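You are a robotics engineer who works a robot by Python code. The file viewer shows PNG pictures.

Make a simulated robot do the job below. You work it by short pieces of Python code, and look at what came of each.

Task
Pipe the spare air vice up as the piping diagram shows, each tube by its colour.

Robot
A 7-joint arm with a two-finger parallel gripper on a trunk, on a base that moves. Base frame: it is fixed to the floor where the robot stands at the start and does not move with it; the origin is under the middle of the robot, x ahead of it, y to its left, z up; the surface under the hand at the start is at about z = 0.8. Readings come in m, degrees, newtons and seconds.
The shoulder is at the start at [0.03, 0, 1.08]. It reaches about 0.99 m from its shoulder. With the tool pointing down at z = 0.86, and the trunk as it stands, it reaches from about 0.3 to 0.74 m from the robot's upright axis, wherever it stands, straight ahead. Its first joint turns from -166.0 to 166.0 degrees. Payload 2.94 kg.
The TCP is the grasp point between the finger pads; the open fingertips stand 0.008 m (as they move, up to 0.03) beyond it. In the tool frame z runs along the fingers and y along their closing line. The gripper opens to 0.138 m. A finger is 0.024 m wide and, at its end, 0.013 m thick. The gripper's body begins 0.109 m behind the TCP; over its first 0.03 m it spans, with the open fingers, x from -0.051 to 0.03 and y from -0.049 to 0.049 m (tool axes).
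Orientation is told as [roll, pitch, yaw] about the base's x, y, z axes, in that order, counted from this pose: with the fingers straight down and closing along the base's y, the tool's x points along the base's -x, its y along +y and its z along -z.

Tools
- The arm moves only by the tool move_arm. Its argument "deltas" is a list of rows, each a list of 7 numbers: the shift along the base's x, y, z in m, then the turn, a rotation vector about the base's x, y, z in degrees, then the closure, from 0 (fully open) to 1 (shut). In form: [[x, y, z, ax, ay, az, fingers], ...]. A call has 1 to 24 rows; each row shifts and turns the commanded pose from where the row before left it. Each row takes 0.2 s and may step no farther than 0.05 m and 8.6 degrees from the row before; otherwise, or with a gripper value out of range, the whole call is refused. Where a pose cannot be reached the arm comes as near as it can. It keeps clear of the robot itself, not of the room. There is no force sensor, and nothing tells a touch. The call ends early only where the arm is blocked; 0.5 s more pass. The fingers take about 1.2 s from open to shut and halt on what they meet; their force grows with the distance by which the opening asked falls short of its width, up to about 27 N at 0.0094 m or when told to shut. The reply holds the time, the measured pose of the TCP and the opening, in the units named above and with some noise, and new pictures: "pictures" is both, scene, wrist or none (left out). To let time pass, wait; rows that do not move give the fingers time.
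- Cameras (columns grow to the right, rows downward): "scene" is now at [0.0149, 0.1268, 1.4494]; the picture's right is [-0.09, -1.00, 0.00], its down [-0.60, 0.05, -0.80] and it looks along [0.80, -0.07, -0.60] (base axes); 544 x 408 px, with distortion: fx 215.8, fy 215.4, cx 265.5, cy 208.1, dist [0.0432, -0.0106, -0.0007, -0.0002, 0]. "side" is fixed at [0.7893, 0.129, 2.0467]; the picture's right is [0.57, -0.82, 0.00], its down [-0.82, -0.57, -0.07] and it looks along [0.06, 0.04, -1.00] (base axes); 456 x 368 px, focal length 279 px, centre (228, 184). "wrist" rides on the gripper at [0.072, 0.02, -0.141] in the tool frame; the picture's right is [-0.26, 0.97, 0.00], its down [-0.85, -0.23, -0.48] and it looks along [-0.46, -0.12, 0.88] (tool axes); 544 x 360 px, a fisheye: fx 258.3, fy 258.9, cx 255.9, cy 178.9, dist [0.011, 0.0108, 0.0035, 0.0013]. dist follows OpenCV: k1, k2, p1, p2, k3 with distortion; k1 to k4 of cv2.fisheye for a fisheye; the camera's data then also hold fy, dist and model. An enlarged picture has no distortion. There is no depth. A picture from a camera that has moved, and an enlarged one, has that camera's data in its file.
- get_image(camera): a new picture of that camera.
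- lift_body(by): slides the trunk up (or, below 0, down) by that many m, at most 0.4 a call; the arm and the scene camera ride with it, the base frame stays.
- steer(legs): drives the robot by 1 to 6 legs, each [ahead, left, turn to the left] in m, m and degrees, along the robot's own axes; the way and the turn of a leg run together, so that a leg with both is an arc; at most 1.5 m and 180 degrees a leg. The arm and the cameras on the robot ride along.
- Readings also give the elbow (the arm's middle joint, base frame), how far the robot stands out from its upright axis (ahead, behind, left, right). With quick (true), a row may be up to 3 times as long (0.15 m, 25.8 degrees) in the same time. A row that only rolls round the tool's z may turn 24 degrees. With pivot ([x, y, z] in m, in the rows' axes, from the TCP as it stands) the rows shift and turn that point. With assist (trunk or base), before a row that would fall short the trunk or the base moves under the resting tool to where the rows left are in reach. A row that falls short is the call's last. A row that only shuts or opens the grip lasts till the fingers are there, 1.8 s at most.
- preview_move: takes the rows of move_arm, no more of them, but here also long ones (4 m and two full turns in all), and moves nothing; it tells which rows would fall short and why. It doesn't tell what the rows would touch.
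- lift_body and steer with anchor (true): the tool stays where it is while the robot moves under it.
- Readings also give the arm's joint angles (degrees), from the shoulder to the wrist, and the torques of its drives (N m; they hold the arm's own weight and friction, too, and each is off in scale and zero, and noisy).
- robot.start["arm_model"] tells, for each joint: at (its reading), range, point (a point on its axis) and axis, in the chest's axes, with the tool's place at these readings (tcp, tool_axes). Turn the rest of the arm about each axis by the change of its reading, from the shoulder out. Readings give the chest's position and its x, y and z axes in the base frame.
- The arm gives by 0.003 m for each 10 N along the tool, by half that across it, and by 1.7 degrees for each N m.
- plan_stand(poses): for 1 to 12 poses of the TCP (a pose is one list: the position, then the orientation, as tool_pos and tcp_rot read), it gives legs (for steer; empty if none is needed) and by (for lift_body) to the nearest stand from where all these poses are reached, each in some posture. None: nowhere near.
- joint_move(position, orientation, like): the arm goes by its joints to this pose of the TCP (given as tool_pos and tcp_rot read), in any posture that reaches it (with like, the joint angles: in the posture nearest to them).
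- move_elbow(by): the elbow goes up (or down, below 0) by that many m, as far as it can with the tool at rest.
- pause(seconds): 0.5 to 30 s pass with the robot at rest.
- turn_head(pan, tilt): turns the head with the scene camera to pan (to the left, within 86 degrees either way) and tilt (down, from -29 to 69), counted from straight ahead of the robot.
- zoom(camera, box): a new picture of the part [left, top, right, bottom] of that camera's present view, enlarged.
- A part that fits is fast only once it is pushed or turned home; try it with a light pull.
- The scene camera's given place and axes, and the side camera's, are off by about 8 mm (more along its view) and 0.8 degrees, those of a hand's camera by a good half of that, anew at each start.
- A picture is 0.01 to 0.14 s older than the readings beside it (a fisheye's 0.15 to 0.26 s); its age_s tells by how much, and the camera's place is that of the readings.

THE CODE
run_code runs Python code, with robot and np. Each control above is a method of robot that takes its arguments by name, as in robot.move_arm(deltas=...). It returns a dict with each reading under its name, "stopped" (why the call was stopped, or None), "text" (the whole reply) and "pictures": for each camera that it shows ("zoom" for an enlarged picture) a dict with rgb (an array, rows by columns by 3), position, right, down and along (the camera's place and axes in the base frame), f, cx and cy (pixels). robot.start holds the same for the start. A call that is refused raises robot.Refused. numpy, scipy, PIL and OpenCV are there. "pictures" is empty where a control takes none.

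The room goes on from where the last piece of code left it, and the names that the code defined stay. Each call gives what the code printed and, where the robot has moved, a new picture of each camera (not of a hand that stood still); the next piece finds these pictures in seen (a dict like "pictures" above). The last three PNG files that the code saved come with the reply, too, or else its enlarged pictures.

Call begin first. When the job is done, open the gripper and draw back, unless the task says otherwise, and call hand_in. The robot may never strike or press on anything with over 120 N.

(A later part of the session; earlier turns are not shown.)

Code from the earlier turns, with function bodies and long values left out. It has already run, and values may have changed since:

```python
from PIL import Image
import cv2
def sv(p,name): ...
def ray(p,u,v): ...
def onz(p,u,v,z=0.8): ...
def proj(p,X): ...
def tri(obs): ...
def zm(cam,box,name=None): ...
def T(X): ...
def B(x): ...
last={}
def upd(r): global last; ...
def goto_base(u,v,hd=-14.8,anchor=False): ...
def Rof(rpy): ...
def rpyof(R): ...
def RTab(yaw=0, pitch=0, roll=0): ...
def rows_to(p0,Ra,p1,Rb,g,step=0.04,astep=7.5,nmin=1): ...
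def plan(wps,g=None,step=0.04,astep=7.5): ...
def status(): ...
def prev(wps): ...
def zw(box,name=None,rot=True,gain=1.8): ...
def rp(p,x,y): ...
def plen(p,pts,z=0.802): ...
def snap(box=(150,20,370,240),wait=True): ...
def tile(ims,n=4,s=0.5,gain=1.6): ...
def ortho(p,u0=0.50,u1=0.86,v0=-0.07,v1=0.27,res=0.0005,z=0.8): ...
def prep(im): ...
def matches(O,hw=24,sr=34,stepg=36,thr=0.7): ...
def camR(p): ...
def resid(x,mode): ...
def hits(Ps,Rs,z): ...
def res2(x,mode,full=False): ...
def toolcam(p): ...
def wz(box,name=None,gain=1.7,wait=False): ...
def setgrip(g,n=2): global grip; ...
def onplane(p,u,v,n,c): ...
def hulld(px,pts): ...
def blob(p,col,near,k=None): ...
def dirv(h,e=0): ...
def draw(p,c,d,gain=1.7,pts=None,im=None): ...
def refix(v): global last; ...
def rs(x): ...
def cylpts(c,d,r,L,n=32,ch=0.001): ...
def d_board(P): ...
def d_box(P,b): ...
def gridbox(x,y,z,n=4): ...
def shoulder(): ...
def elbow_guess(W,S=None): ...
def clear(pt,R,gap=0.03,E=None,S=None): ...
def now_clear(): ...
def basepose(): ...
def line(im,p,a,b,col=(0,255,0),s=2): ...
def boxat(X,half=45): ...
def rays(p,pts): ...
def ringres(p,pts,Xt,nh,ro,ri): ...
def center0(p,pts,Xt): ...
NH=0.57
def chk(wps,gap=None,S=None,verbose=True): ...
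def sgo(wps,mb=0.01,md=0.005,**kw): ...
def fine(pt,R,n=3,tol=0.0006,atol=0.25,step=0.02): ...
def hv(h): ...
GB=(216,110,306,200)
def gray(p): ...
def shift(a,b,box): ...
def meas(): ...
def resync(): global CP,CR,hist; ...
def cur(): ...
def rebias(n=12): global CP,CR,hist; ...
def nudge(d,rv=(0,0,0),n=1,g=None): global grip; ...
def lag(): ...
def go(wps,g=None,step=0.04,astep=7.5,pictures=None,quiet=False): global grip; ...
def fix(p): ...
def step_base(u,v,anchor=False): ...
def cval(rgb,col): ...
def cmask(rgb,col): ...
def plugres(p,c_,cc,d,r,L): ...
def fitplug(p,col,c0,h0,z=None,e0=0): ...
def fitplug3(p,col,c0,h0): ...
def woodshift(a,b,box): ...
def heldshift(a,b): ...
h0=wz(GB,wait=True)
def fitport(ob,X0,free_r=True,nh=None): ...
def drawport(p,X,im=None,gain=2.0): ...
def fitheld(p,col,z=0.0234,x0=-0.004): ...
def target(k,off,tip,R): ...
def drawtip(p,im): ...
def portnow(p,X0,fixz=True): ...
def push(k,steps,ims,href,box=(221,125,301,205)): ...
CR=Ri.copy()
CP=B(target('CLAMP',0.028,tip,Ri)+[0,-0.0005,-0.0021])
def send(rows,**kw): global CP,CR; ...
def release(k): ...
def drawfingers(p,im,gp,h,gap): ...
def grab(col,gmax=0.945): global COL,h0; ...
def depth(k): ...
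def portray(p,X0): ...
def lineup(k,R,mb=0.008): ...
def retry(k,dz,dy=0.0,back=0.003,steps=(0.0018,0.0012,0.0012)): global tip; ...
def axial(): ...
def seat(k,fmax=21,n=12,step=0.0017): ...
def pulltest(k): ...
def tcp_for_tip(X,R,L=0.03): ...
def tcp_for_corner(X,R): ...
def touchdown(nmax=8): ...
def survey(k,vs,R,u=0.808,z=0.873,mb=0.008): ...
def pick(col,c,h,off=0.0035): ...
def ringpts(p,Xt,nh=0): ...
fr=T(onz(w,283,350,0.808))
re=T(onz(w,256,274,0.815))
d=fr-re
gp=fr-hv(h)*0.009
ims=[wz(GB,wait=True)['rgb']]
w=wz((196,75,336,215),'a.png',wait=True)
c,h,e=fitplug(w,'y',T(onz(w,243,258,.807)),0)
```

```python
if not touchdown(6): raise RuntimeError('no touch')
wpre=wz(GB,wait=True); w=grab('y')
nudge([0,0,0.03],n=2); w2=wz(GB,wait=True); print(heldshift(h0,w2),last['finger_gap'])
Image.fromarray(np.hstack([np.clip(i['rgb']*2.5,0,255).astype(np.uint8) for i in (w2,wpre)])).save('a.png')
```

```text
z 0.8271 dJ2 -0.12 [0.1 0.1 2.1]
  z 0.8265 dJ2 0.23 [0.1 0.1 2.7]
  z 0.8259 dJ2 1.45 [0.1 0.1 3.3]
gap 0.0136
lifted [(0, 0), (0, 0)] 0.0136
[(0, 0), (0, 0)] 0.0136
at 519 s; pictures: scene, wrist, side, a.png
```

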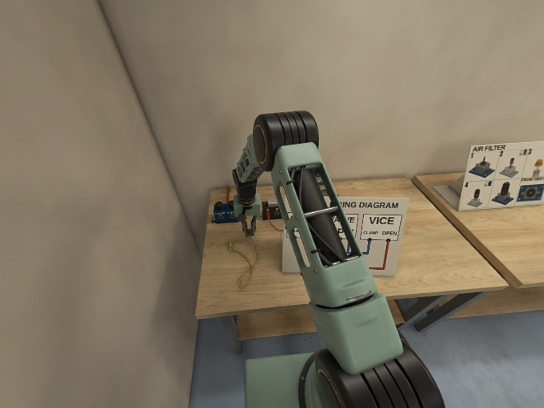

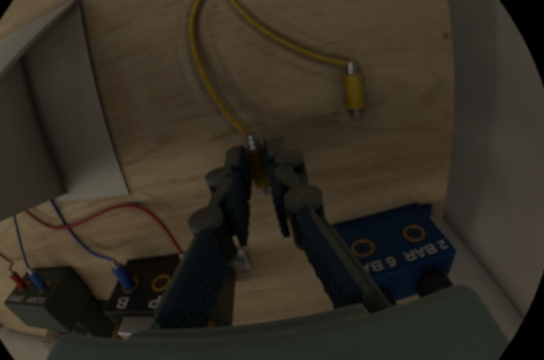

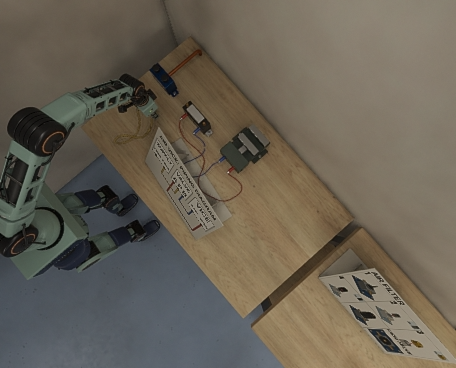

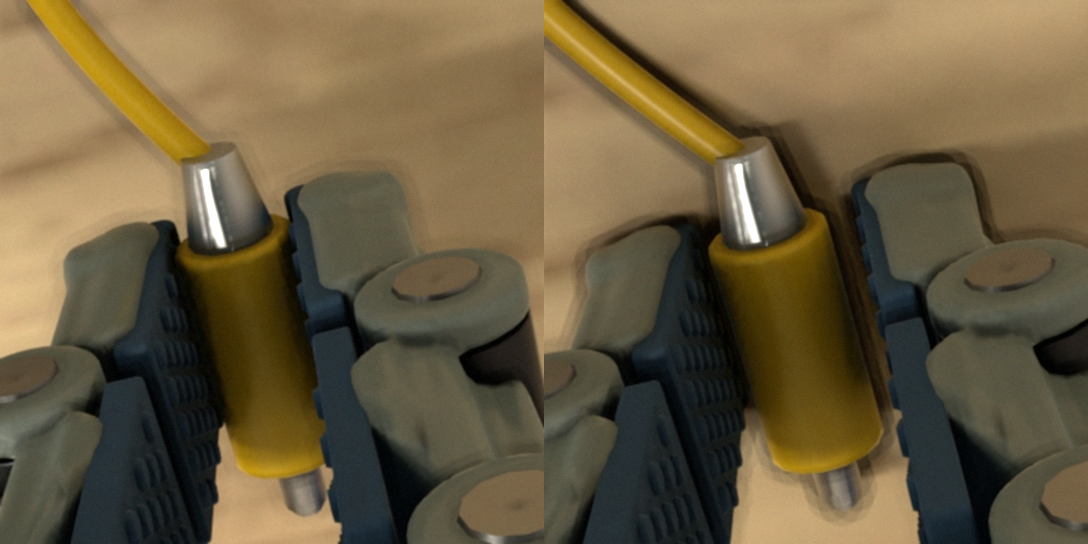

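```python
tip=onplane(toolcam(w2),306,515,[0,0,1],0.021); print(tip)
Ri=RTab(NH,0,-10)
sgo([([0.78,0.81,0.89],RTab(NH,0,-5)),([0.806,0.80,0.895],Ri)],step=0.015); rebias(6)
survey('P',[0.80,0.785],Ri,u=0.806,z=0.895)
tp=target('P',-0.008,tip,Ri)
sgo([([tp[0],tp[1]+0.004,0.90],Ri),(tp,Ri)],step=0.012,md=0.0); now_clear()
print(heldshift(h0,wz(GB)),last['finger_gap'],last['joint torques'])
def ringpts(p,Xt,nh=0):
    f=cv2.GaussianBlur(p['rgb'].astype(np.float32),(0,0),0.8); s=f.sum(2)+12
    a=(f[...,0]-f[...,2]); m=((a/s>0.30)&(f[...,0]>f[...,1]*1.2)&(f[...,1]>0.5*f[...,0]))
    c=proj(p,B(Xt))[0]; sc_=p['f']/np.linalg.norm(B(Xt)-p['position'])
    yy,xx=np.mgrid[:m.shape[0],:m.shape[1]]; nearm=np.hypot(xx-c[0],yy-c[1])<sc_*0.016
    if 0.01<last['finger_gap']<0.016:
        hp=cv2.convexHull(proj(toolcam(p),cylpts(tip+[0.023,0,0],np.array([-1.,0,0]),0.0082,0.033)).astype(np.float32)); mk=np.zeros(m.shape,np.uint8); cv2.fillConvexPoly(mk,np.round(hp).astype(np.int32),1); nearm&=mk==0
    m&=nearm
    if m.sum()<100: return None
    thr=(np.median(a[m])+np.percentile(a[nearm],30))/2
    m2=cv2.resize((a*(cv2.dilate(m.astype(np.uint8),np.ones((7,7),np.uint8))>0)).astype(np.float32),None,fx=3,fy=3,interpolation=cv2.INTER_LINEAR)>thr
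    cs=cv2.findContours(m2.astype(np.uint8),cv2.RETR_LIST,cv2.CHAIN_APPROX_NONE)[0]
    cs=[c_[::4,0] for c_ in cs if len(c_)>90]
    if not cs: return None
    return (np.concatenate(cs)+0.5)/3-0.5
lineup('P',Ri)
```

```text
[-0.0293 -0.0006  0.021 ]
tcp uvz [0.806 0.8   0.895] heading 0.6 toolz [ 0.0017 -0.1736 -0.9848] gap 0.0136 q [-16.2, 64.4, -1.4, 61.6, -9.7, 57.1, 20.1] elbow [0.5101 0.7715 1.3424] t 520.9
  read-cmd mm [-0.7 -1.1  1.2]
rebias mm [-0.7 -0.3  2.3] deg [0.08 0.   0.13] n 6
P 0.8 [0.846  0.6965 0.8469 0.3597 0.0111 0.0081] 0.039
P 0.785 [0.8459 0.6966 0.847  0.377  0.0111 0.0081] 0.041
[0.8459 0.6965 0.847 ]
tcp uvz [0.8086 0.7004 0.8675] heading 0.6 toolz [ 0.0017 -0.1736 -0.9848] gap 0.0136 q [-6.9, 65.1, -0.6, 65.7, -11.9, 50.9, 13.3] elbow [0.5247 0.7161 1.3363] t 525.4
  read-cmd mm [-0.1 -1.6 -0.6]
clear now: board 0.032 cam; dev 0.025 fing; wrist dist 0.633
[(0, 0), (-2, 2)] 0.0136 [0.42, -24.35, -1.1, -6.53, -0.18, -0.01, 0.03]
shift [-0.1  1.3 -0.4] 0.124
depth -0.0 [-1.3 -0.  -1.1] [0.47, -24.14, -1.33, -6.83, -0.21, 0.08, 0.0]
depth 1.2 [-0.5 -0.4 -0.5] [-0.25, -23.55, -0.69, -7.29, -0.12, 0.08, -0.05]
depth 2.4 [ 0.9 -1.4 -0.7] [-0.75, -24.61, -0.24, -7.59, 0.08, -0.71, -0.05]
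clear now: board 0.037 cam; dev 0.015 fing; wrist dist 0.644
at 530 s; pictures: scene, wrist, side, b.png, a.png
```

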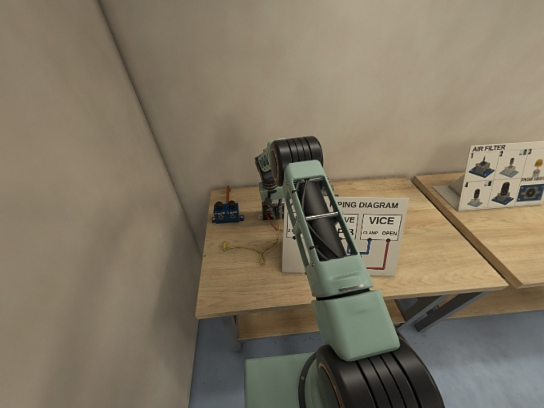

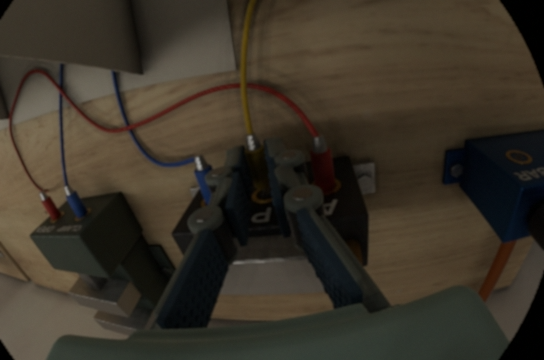

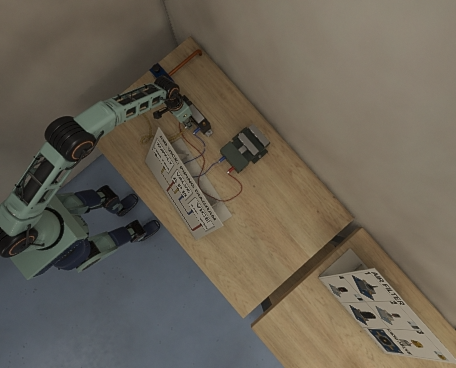

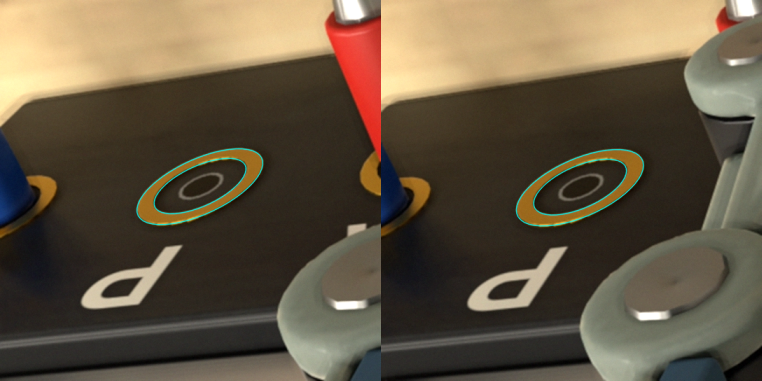

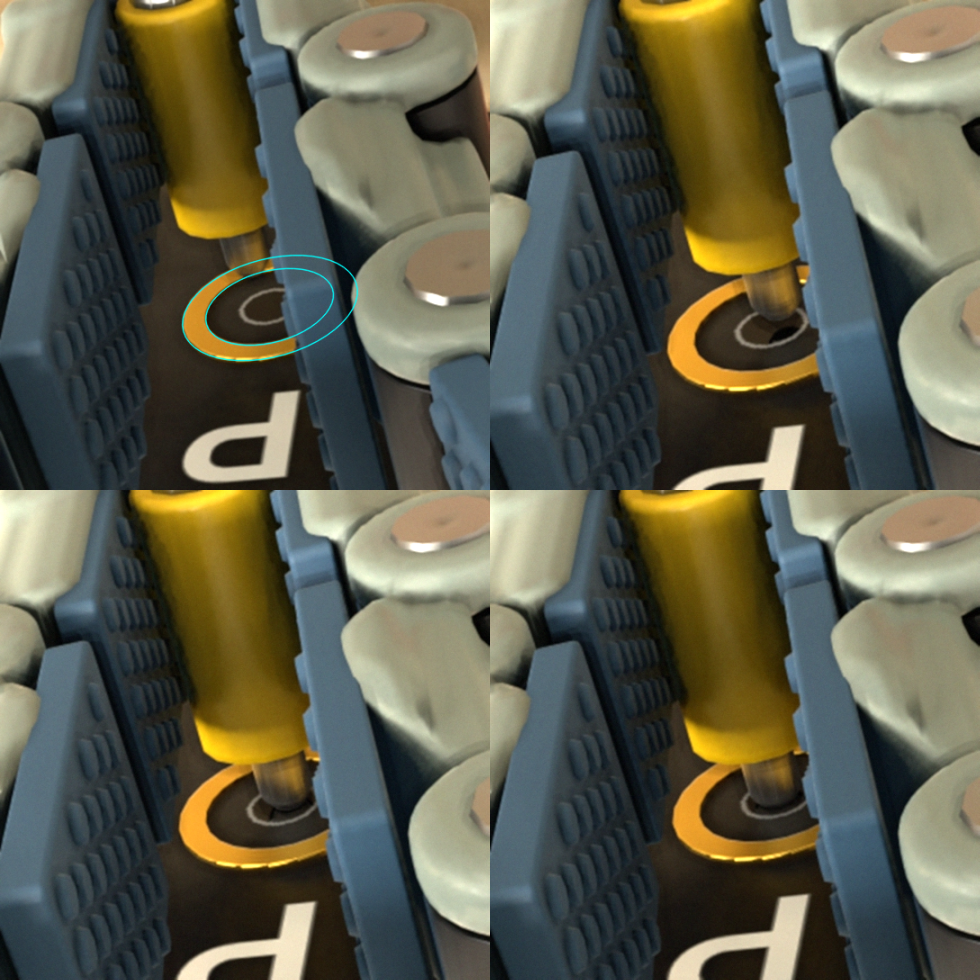

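```python
cl=seat('P'); print(cl)
if cl:
    ok,a,b=pulltest('P'); Image.fromarray(tile([a['rgb'],b['rgb']],n=2,s=0.8,gain=2.8)).save('b.png')
```

```text
depth 4.1 F 3.6 slip (0, 0) lag [-1.3 -1.  -0.6] 0.0136 [-0.77, -25.38, -0.31, -8.31, 0.01, -1.05, -0.06]
depth 5.8 F 4.6 slip (0, 0) lag [-1.7 -1.8 -0.3] 0.0136 [-0.58, -25.7, -0.33, -8.88, -0.05, -1.36, -0.05]
depth 7.5 F 6.5 slip (0, 0) lag [-3.1 -1.8 -0.2] 0.0136 [-0.39, -26.05, -0.5, -9.49, -0.16, -1.92, -0.02]
depth 9.2 F 8.2 slip (0, 0) lag [-2.8 -0.2 -0.7] 0.0136 [-0.34, -26.35, -0.57, -10.13, -0.23, -2.43, -0.06]
depth 10.9 F 9.7 slip (0, 0) lag [-4.1 -0.2 -0.7] 0.0136 [-0.21, -26.35, -0.54, -10.51, -0.32, -2.87, -0.06]
depth 12.6 F 12.0 slip (0, 0) lag [-7.1 -0.7  0.1] 0.0136 [-0.31, -26.9, -0.82, -11.24, -0.44, -3.54, -0.06]
depth 14.3 F 14.0 slip (0, 0) lag [-6.8 -1.7  0.2] 0.0136 [-0.04, -27.79, -0.92, -12.2, -0.58, -4.13, -0.01]
depth 16.0 F 12.2 slip (0, 0) lag [-6.3 -1.5  0.9] 0.0136 [-0.67, -27.65, -0.46, -11.55, -0.3, -3.6, -0.05]
True
push F 12.3
depth 10.5 F -1.3 [ 0.1 -1.3 -1. ]
depth 9.0 F -2.7 [ 1.6 -1.2 -1. ]
depth 7.5 F -4.2 [ 2.9 -1.2 -1.1]
depth 6.0 F -8.2 [ 4.3 -1.2 -1. ]
holds -2.440677966101695
at 541 s; pictures: scene, wrist, side, a.png, b.png
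```

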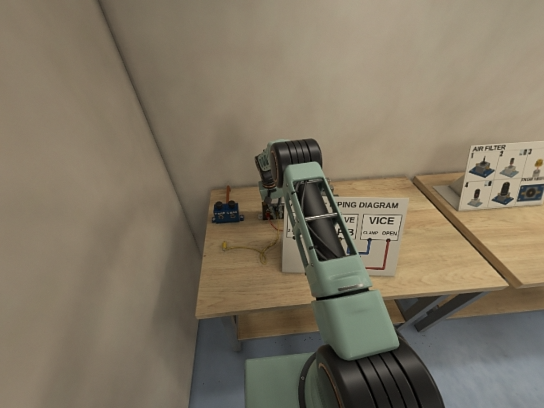

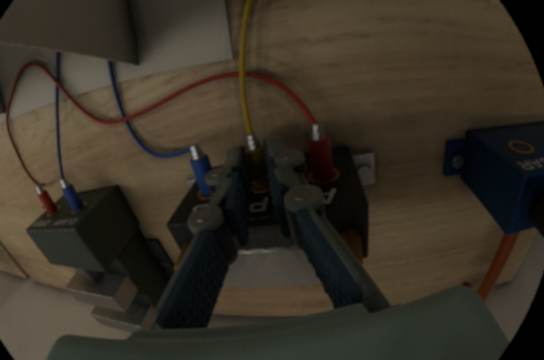

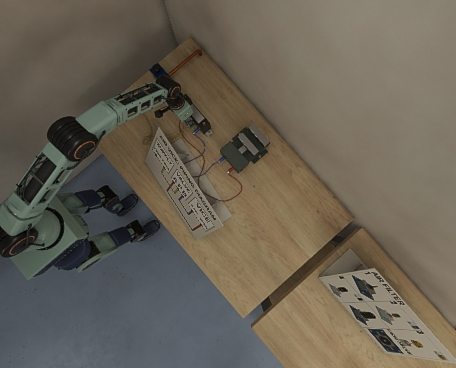

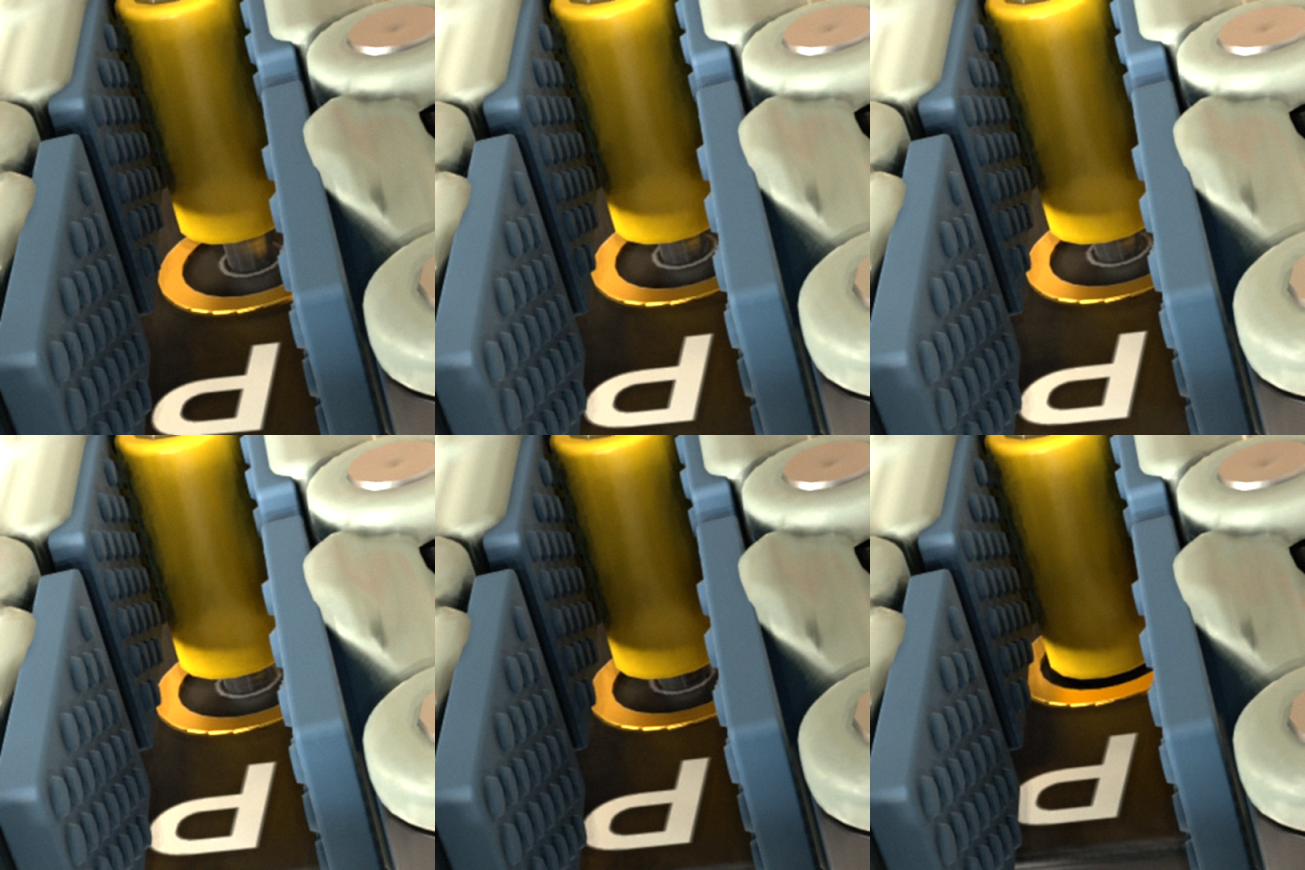

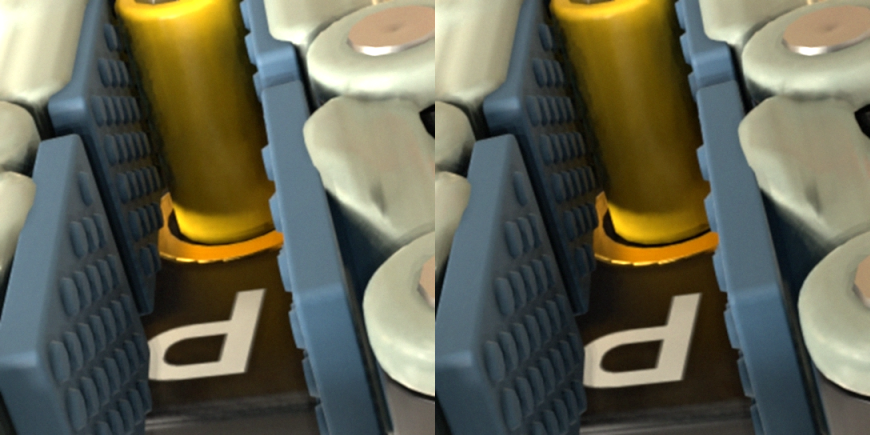

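```python
nudge(hv(NH)*0.001); setgrip(0.84,2); up=-T(CR[:,2]); p=T(CP)
sgo([(p+[-0.005,0,0],None),(p+[-0.005,0,0]+up*0.04,None)],md=-1,step=0.015)
sgo([([0.812,0.80,0.915],None),([0.76,0.88,0.92],RTab(0,0)),([0.705,0.93,0.875],RTab(0,0))],md=0.003); rebias(4); setgrip(0.6)
w=wz((176,55,336,215),'a.png',wait=True)
a=zm('side',[110,70,210,170],'b.png')
```

```text
tcp uvz [0.821  0.7088 0.9065] heading 0.6 toolz [ 0.0017 -0.1736 -0.9848] gap 0.0217 q [-7.7, 62.9, -0.7, 63.0, -11.5, 55.8, 13.2] elbow [0.5184 0.7193 1.3503] t 543.9
  read-cmd mm [-1.3 -1.3 -1.6]
tcp uvz [0.705 0.93  0.875] heading 0.0 toolz [-0. -0. -1.] gap 0.0217 q [-23.6, 57.0, 4.0, 81.5, -5.4, 41.8, 29.5] elbow [0.4779 0.8061 1.3856] t 546.1
  read-cmd mm [-0.2 -0.1 -1.6]
rebias mm [ 0.4 -0.9 -1.3] deg [-0.17 -0.   -0.  ] n 4
at 548 s; pictures: scene, wrist, side, a.png, b.png
```

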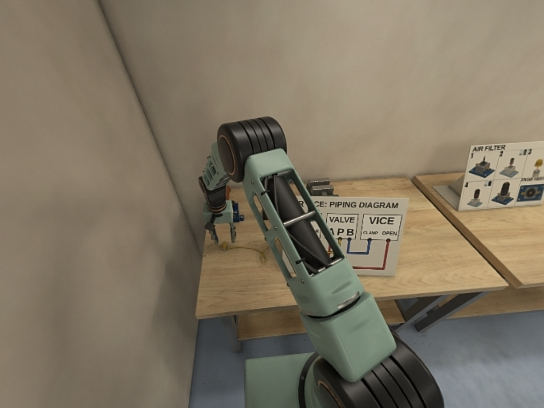

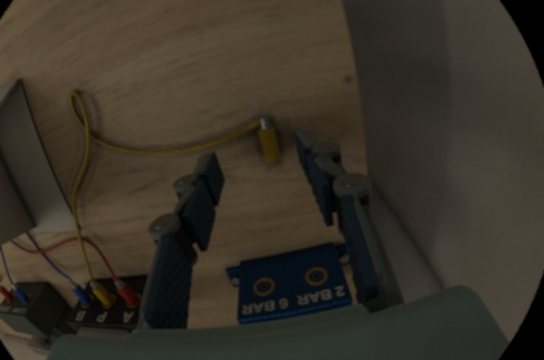

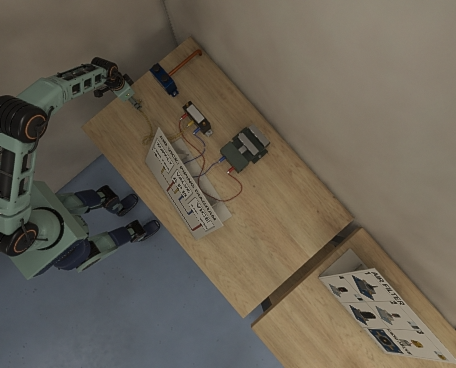

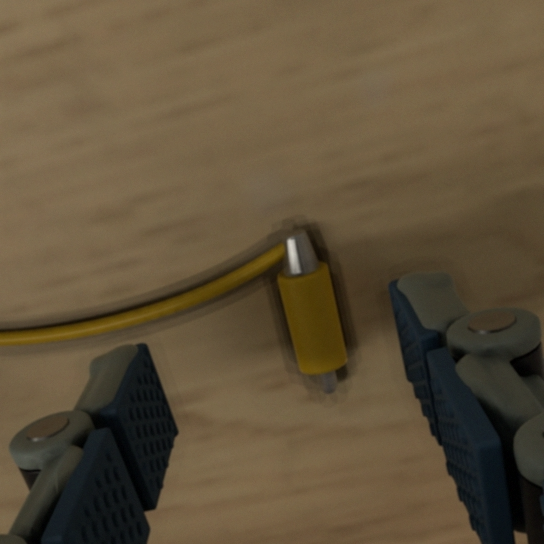

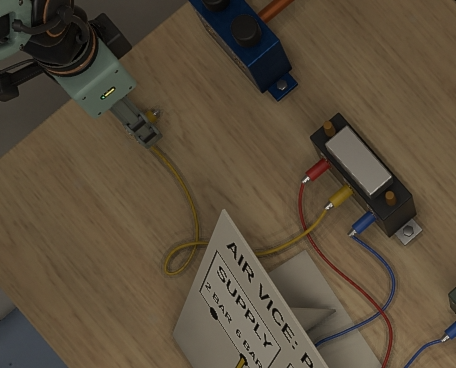

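```python
c,h,e=fitplug(w,'y',T(onz(w,313,320,.807)),0); print(c,h,e)
sgo([([c[0],c[1],0.856],RTab(h))],quiet=True)
w=wz((206,95,326,215),wait=True); c,h,e=fitplug(w,'y',c,h); print(c,h,e)
Image.fromarray(drawfingers(w,draw(w,B(c),dirv(h),gain=2.2),c-0.0035*hv(h),h,0.018)).save('a.png')
```

```text
[0.7126 0.9375 0.807 ] -1.2686397809382457 0.848355779231083
[0.7125 0.9373 0.807 ] -1.0226986187486395 1.0179370181105527
at 549 s; pictures: scene, wrist, side, a.png
```

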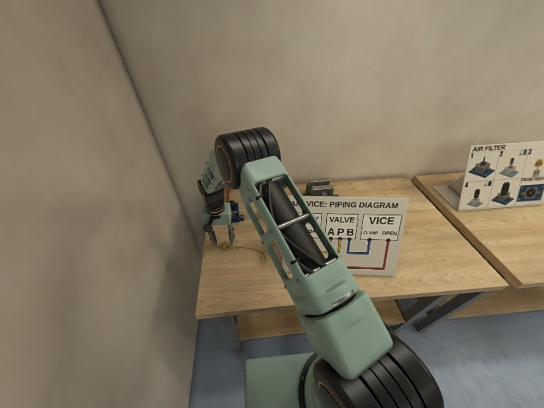

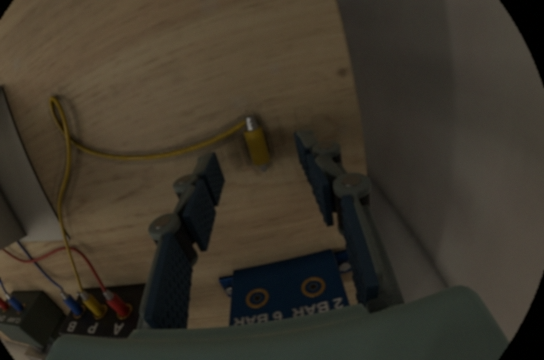

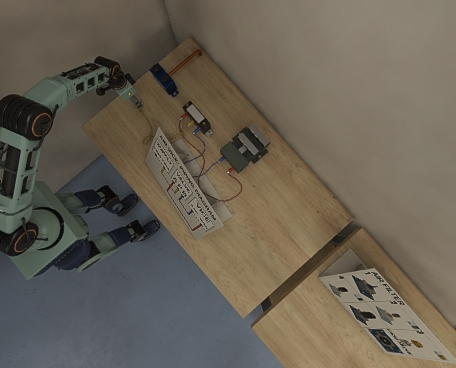

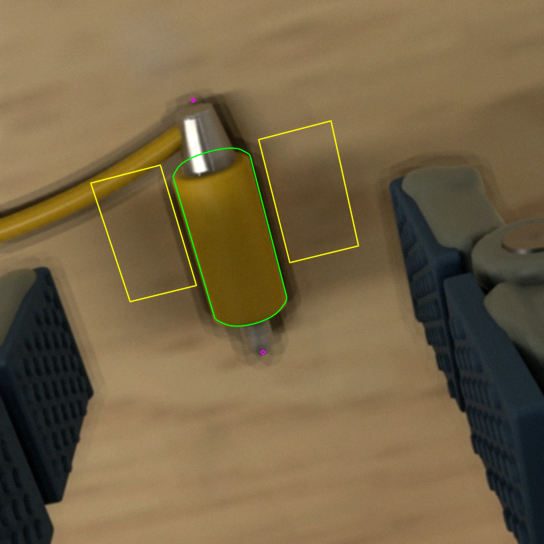

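```python
setgrip(0.86)
gp=c+0.004*hv(h); gp[2]=0.85; sgo([(gp,RTab(h))],quiet=True); gp[2]=0.8308; sgo([(gp,RTab(h))],step=0.006,quiet=True); print(last['joint torques'],lag())
nudge(-0.0065*hv(h),n=3)
w=wz(GB,wait=True); c,h,e=fitplug(w,'y',c,h); ct=CR.T@(B(c)-CP); print(c,h,e,ct)
nudge(T(CR@np.array([np.clip(ct[0]+0.003,-.003,.003),np.clip(ct[1],-.002,.002),0])))
if not touchdown(12): raise RuntimeError('no touch')
wpre=wz(GB,wait=True); w=grab('y')
nudge([0,0,0.03],n=2); w2=wz(GB,wait=True); print(heldshift(h0,w2),last['finger_gap'])
Image.fromarray(np.hstack([np.clip(i['rgb']*2.5,0,255).astype(np.uint8) for i in (w2,wpre)])).save('a.png')
```

```text
[0.23, -23.53, -0.51, -5.97, 0.05, -0.07, 0.04] [ 0.3  0.3 -0.5]
[0.7134 0.9367 0.807 ] -1.0101782962775103 1.21486290875103 [-0.0034 -0.0005  0.0238]
  z 0.8302 dJ2 0.04 [0.1 0.4 1.3]
  z 0.8296 dJ2 0.05 [0.6 1.8 1.4]
  z 0.8290 dJ2 -0.08 [0.2 0.3 0.9]
  z 0.8284 dJ2 0.11 [0.2 0.3 1.5]
  z 0.8278 dJ2 1.55 [-0.4  0.4  2. ]
gap 0.0134
lifted [(0, 0), (0, 0)] 0.0134
[(-2, 0), (0, 0)] 0.0134
at 566 s; pictures: scene, wrist, side, a.png
```

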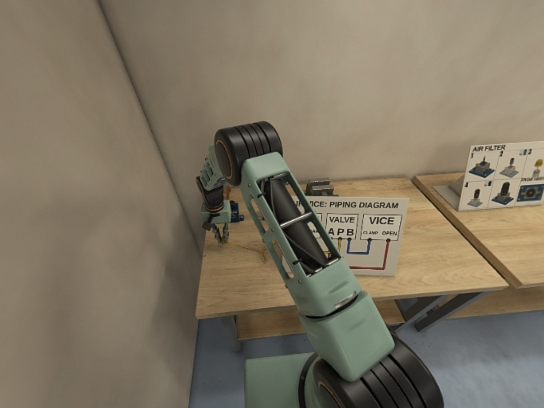

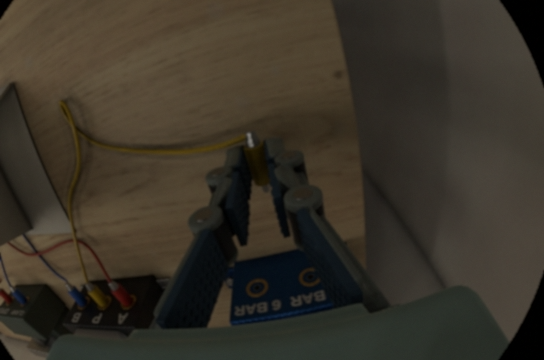

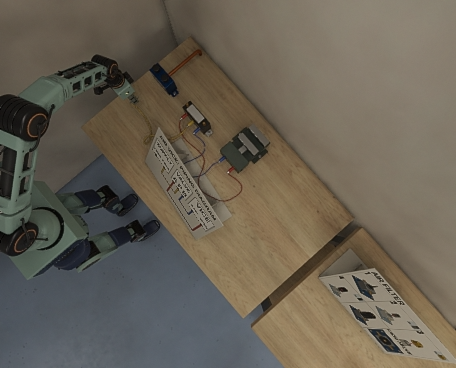

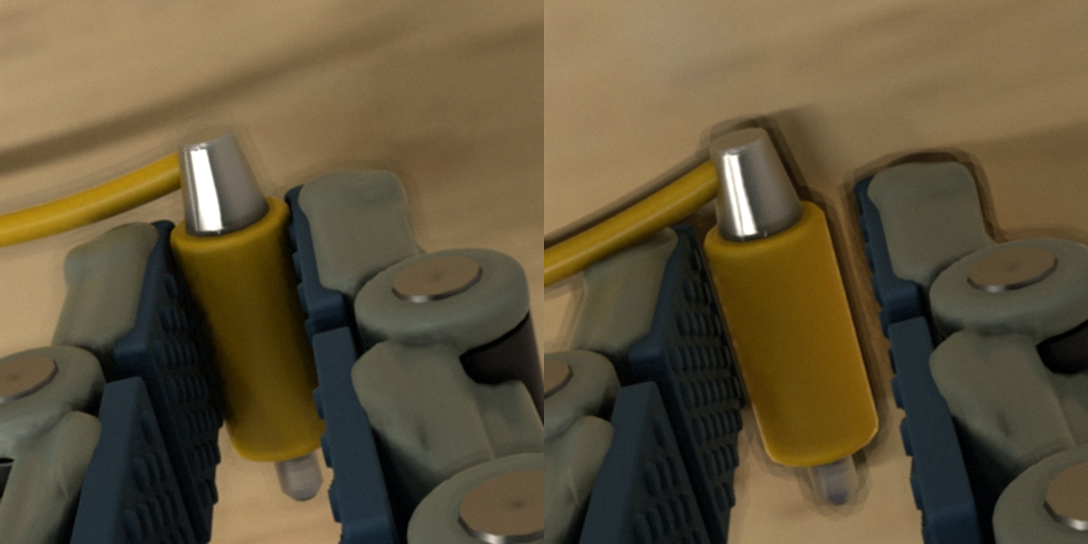

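```python
tip=onplane(toolcam(w2),303,500,[0,0,1],0.0212); print(tip)
sgo([([0.74,0.90,0.88],RTab(NH))],step=0.015)
r=step_base(0.155,0.80,anchor=True)
Ri=RTab(NH)
sgo([([0.78,0.86,0.885],Ri),([0.803,0.83,0.88],Ri)],step=0.015); nudge([0,-0.003,0]); nudge([0,0.003,0]); rebias()
survey('S6',[0.825,0.81],Ri,u=0.803,z=0.88)
print(heldshift(h0,wz(GB)),last['finger_gap'],last['joint torques'])
sgo([(target('S6',-0.01,tip,Ri),Ri)],step=0.012,md=0.0)
lineup('S6',Ri)
```

```text
[-0.0272 -0.0005  0.0212]
tcp uvz [0.74 0.9  0.88] heading 0.6 toolz [-0. -0. -1.] gap 0.0134 q [-19.4, 59.0, 4.5, 75.8, -5.0, 45.6, 24.6] elbow [0.488  0.7878 1.3736] t 567.7
  read-cmd mm [-0.8  1.2 -0.5]
base (array([0.1564, 0.8009, 1.2166]), np.float64(-14.992312004866793)) [0.635, 0.283, 0.283, 0.283]
tcp uvz [0.7392 0.9014 0.8798] heading 0.4 toolz [-0.0018  0.0017 -1.    ] gap 0.0134 q [-7.2, 54.5, 4.6, 85.7, -5.6, 40.2, 13.6] elbow [0.495  0.8417 1.3969] t 570.9
tcp uvz [0.803 0.83  0.88 ] heading 0.6 toolz [ 0.  0. -1.] gap 0.0134 q [0.2, 62.0, 5.1, 69.3, -5.6, 49.3, 5.4] elbow [0.519  0.8031 1.3544] t 572.6
  read-cmd mm [ 0.2 -1.2  0.2]
rebias mm [ 0.1 -0.2  0.1] deg [ 0.07  0.1  -0.15] n 4
S6 0.825 [0.8447 0.9001 0.845  0.8923 0.0112 0.008 ] 0.056
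S6 0.81 [0.8442 0.9006 0.8453 0.9391 0.0112 0.008 ] 0.06
[0.8445 0.9004 0.8452]
[(-1, 1), (-1, 0)] 0.0134 [0.39, -23.38, -0.24, -6.78, 0.01, 0.01, 0.01]
tcp uvz [0.8073 0.9005 0.8664] heading 0.6 toolz [ 0. -0. -1.] gap 0.0134 q [-6.9, 65.0, 4.5, 65.6, -5.4, 49.6, 11.4] elbow [0.5222 0.8435 1.3407] t 577.9
  read-cmd mm [-1.3  0.6  0.3]
shift [ 0.6 -1.5  0.5] 0.095
depth -0.0 [-0.5  1.6 -1.2] [0.46, -24.3, -0.21, -6.92, 0.04, 0.0, -0.01]
depth 1.2 [-0.4  0.8  0.2] [-0.1, -24.35, 0.27, -7.34, 0.21, -0.24, -0.01]
depth 2.4 [-1.8  0.5  0.8] [0.7, -25.04, -0.32, -8.04, -0.07, -0.74, 0.02]
clear now: board 0.164 body; dev 0.013 fing; wrist dist 0.646
at 582 s; pictures: scene, wrist, side, b.png, a.png
```

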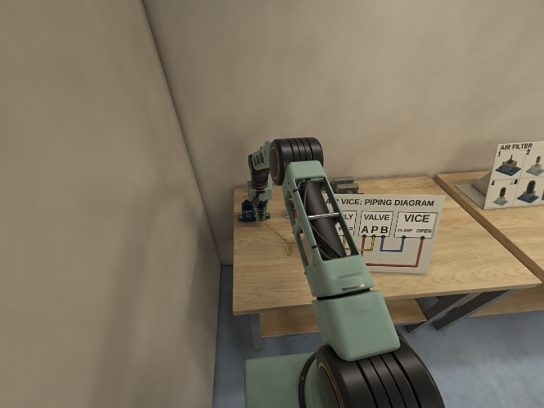

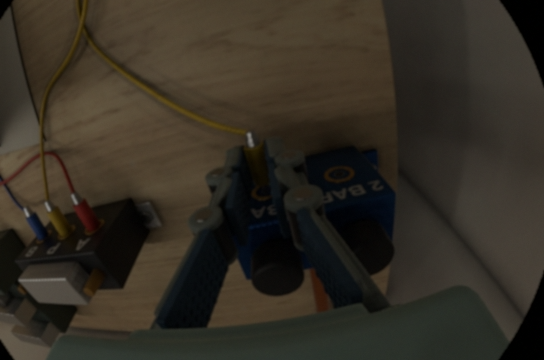

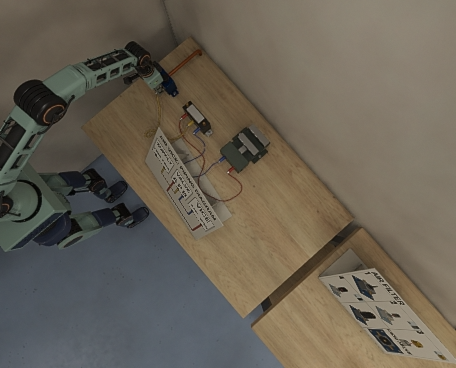

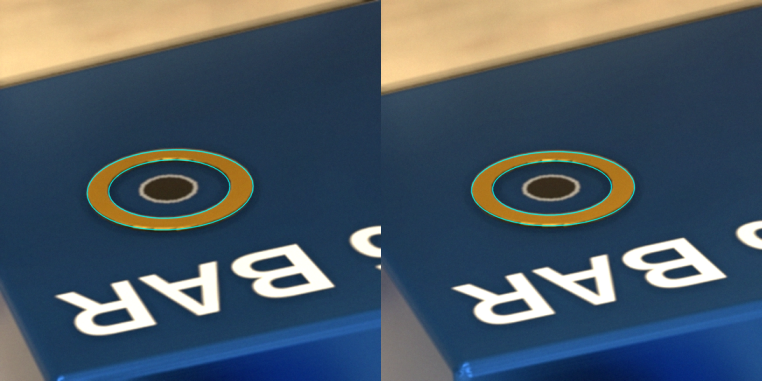

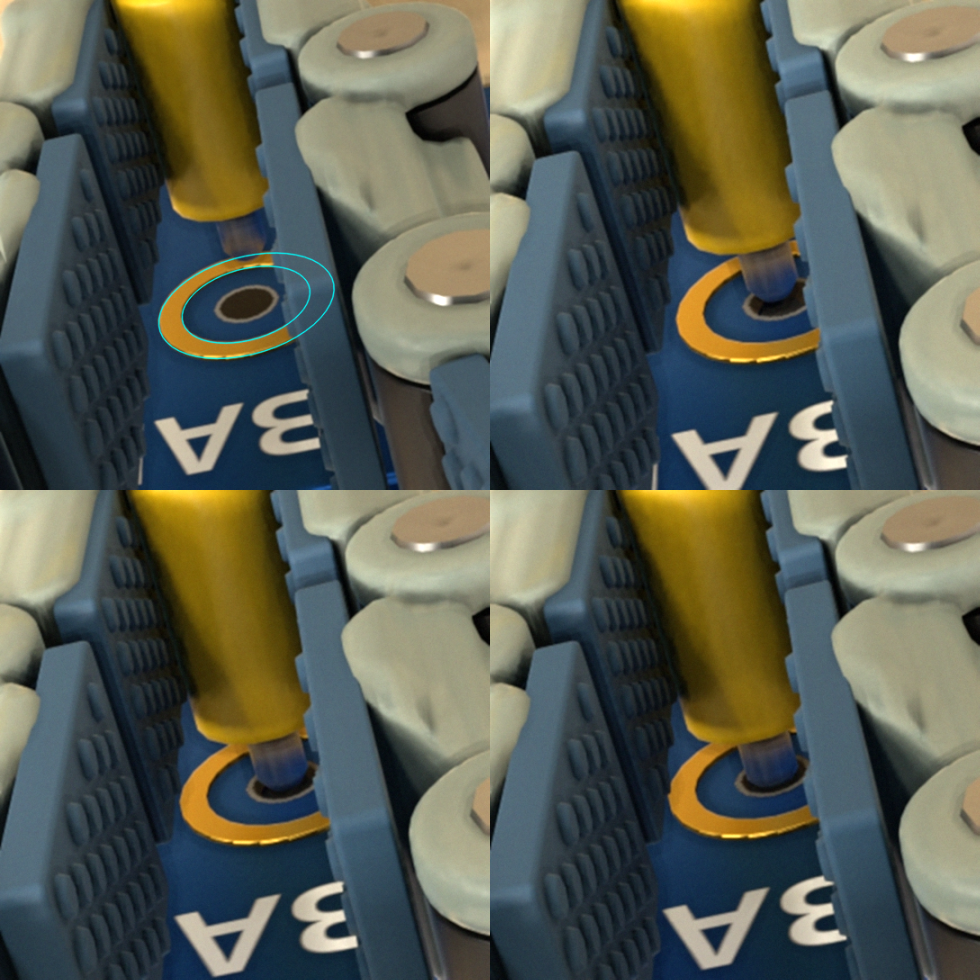

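```python
nudge([0,0.0003,0])
cl=seat('S6'); print(cl)
if cl:
    ok,a,b=pulltest('S6'); Image.fromarray(tile([a['rgb'],b['rgb']],n=2,s=0.8,gain=2.8)).save('b.png')
```

```text
depth 4.1 F 4.4 slip (0, 0) lag [-3.6  1.6  0.1] 0.0134 [0.18, -25.81, 0.17, -8.52, 0.08, -1.29, -0.03]
depth 5.8 F 5.6 slip (0, 0) lag [-2.9  0.3 -0.5] 0.0134 [0.76, -26.22, -0.58, -9.23, -0.17, -1.65, 0.01]
depth 7.5 F 7.7 slip (0, 0) lag [-4.3  0.7  1. ] 0.0134 [0.26, -26.27, -0.18, -10.07, -0.03, -2.26, 0.0]
depth 9.2 F 9.8 slip (0, 0) lag [-5.5  0.8  1. ] 0.0134 [0.79, -26.96, -0.36, -10.59, -0.13, -2.9, -0.03]
depth 10.9 F 11.9 slip (0, 0) lag [-5.7  0.8  0.7] 0.0134 [0.9, -27.3, -0.46, -11.42, -0.24, -3.52, -0.04]
depth 12.6 F 13.8 slip (0, 0) lag [-6.9  0.7  0.8] 0.0134 [1.04, -27.87, -0.56, -12.12, -0.29, -4.06, -0.02]
depth 14.3 F 15.9 slip (0, 0) lag [-7.5 -0.2  0.8] 0.0134 [1.13, -28.45, -0.61, -12.84, -0.35, -4.69, -0.03]
depth 16.0 F 12.3 slip (0, 0) lag [-5.9  0.6  0.7] 0.0134 [0.58, -27.77, -0.3, -11.79, -0.22, -3.62, -0.03]
True
push F 13.1
depth 10.5 F 1.5 [-0.6  0.6  0.4]
depth 9.0 F -3.9 [0.7 0.7 0.3]
depth 7.5 F -6.1 [2.2 0.7 0.3]
holds -2.406779661016949
at 594 s; pictures: scene, wrist, side, a.png, b.png
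```

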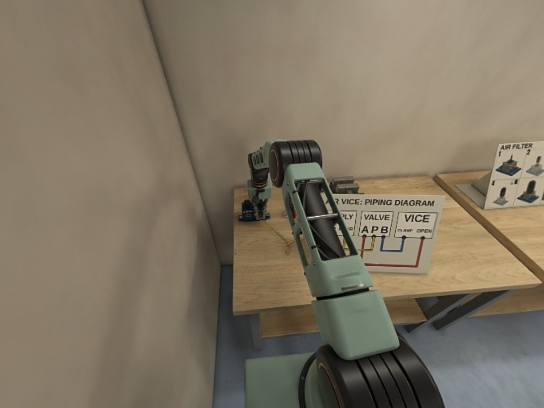

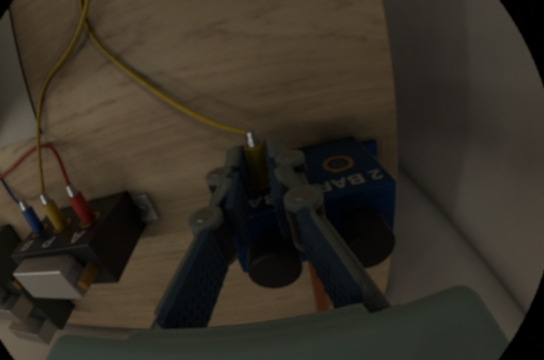

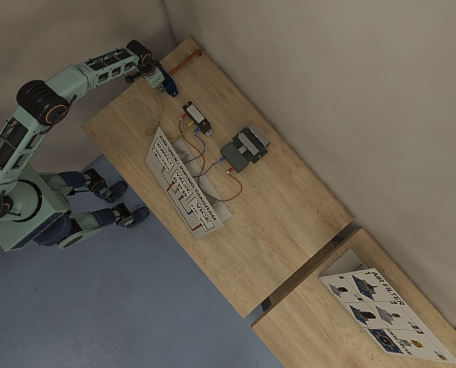

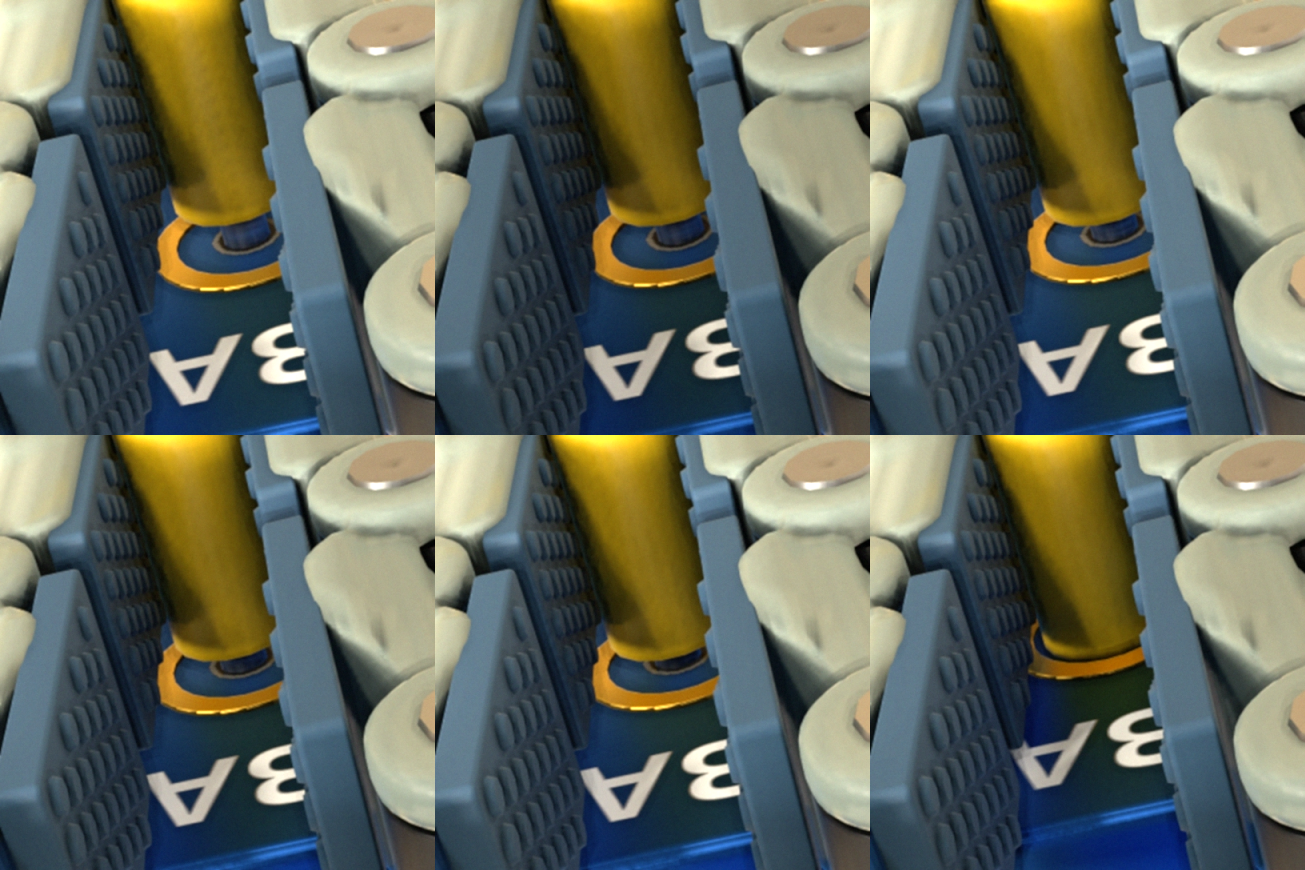

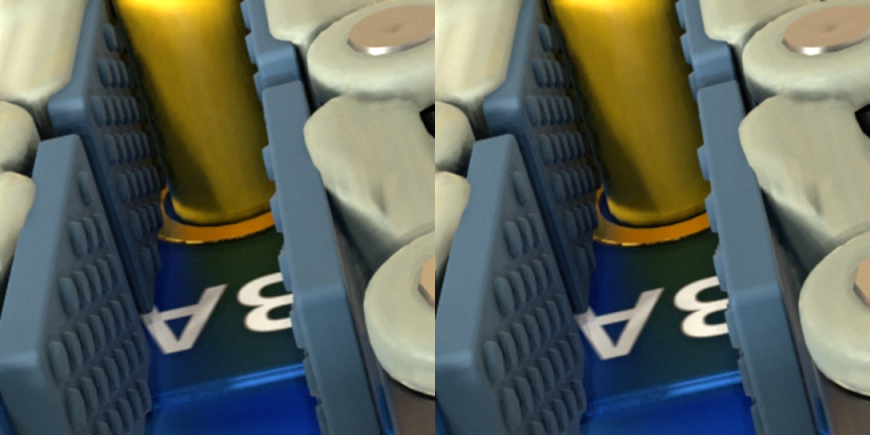

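```python
nudge(hv(NH)*0.001); setgrip(0.82,2); p=T(CP)
sgo([(p+[-0.006,0,0],None),(p+[-0.006,0,0.035],None),([0.76,0.88,0.93],None)],md=-1,step=0.015)
setgrip(0.3)
sgo([([0.70,0.87,0.93],RTab(-15,0))],quiet=True)
w=wz((90,40,400,350),'a.png',gain=2.2,wait=True)
a=zm('side',[125,60,275,210],'b.png')
a=zm('side',[135,105,180,150],'c.png')
```

```text
tcp uvz [0.76 0.88 0.93] heading 0.6 toolz [ 0. -0. -1.] gap 0.025 q [-5.0, 50.9, 4.6, 82.5, -5.0, 46.7, 10.4] elbow [0.4869 0.8291 1.4188] t 597.2
  read-cmd mm [-1.2 -0.5  1.4]
at 600 s; pictures: scene, wrist, side, a.png, b.png, c.png
```

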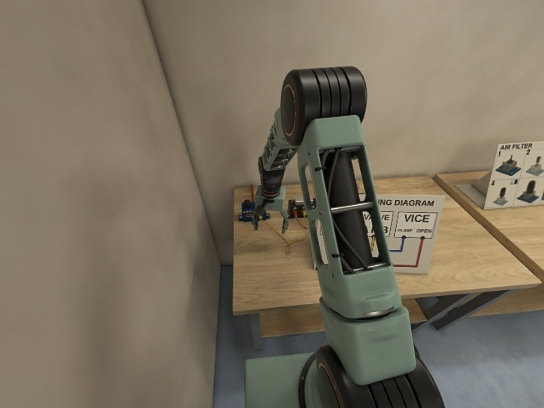

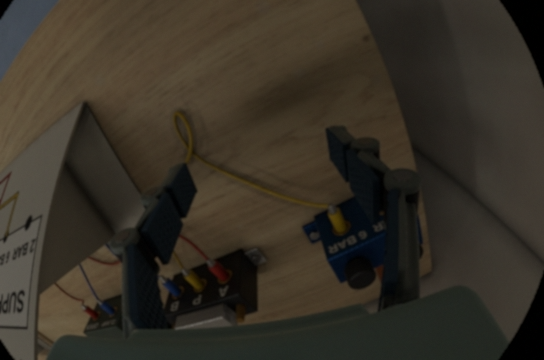

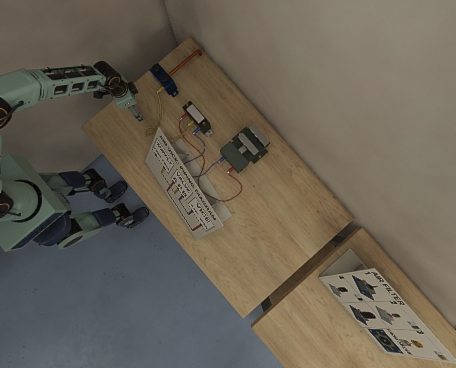

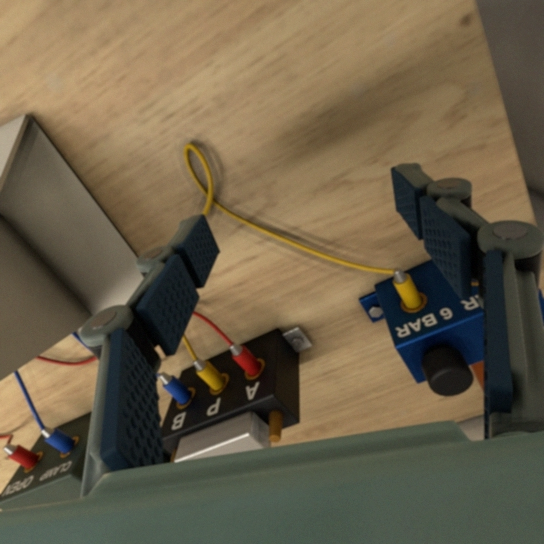

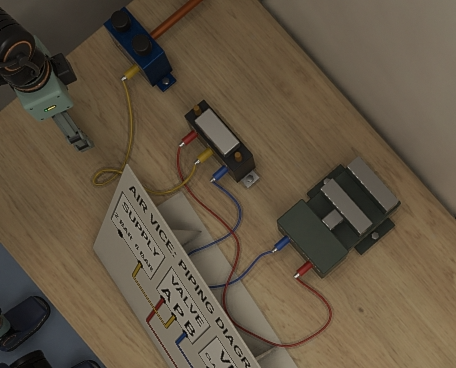

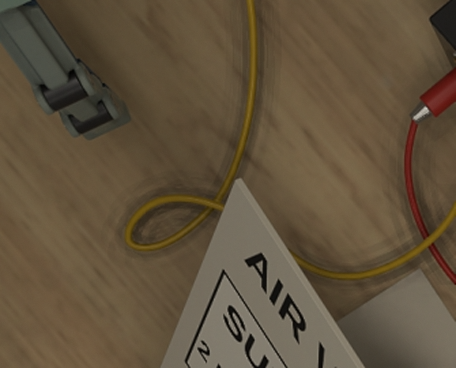

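```python
wa_=wz(boxat([0.64,0.785,0.81],45),'a.png',gain=2.2)
setgrip(0.6)
sgo([([0.645,0.83,0.90],RTab(-15,0,-12))]); now_clear()
wb_=wz(boxat([0.64,0.785,0.81],55),'b.png',gain=2.2,wait=True)
sa=zm('scene',[270,230,310,270],'c.png')
```

```text
tcp uvz [0.645 0.83  0.9  ] heading -15.0 toolz [-0.0538 -0.2008 -0.9781] gap 0.055 q [-16.7, 44.3, -8.4, 105.9, -8.4, 35.3, 32.3] elbow [0.4505 0.8733 1.4536] t 601.8
  read-cmd mm [ 0.1 -0.3  0.7]
clear now: board 0.076 fing; dev 0.158 body; wrist dist 0.484
at 602 s; pictures: scene, wrist, side, a.png, b.png, c.png
```

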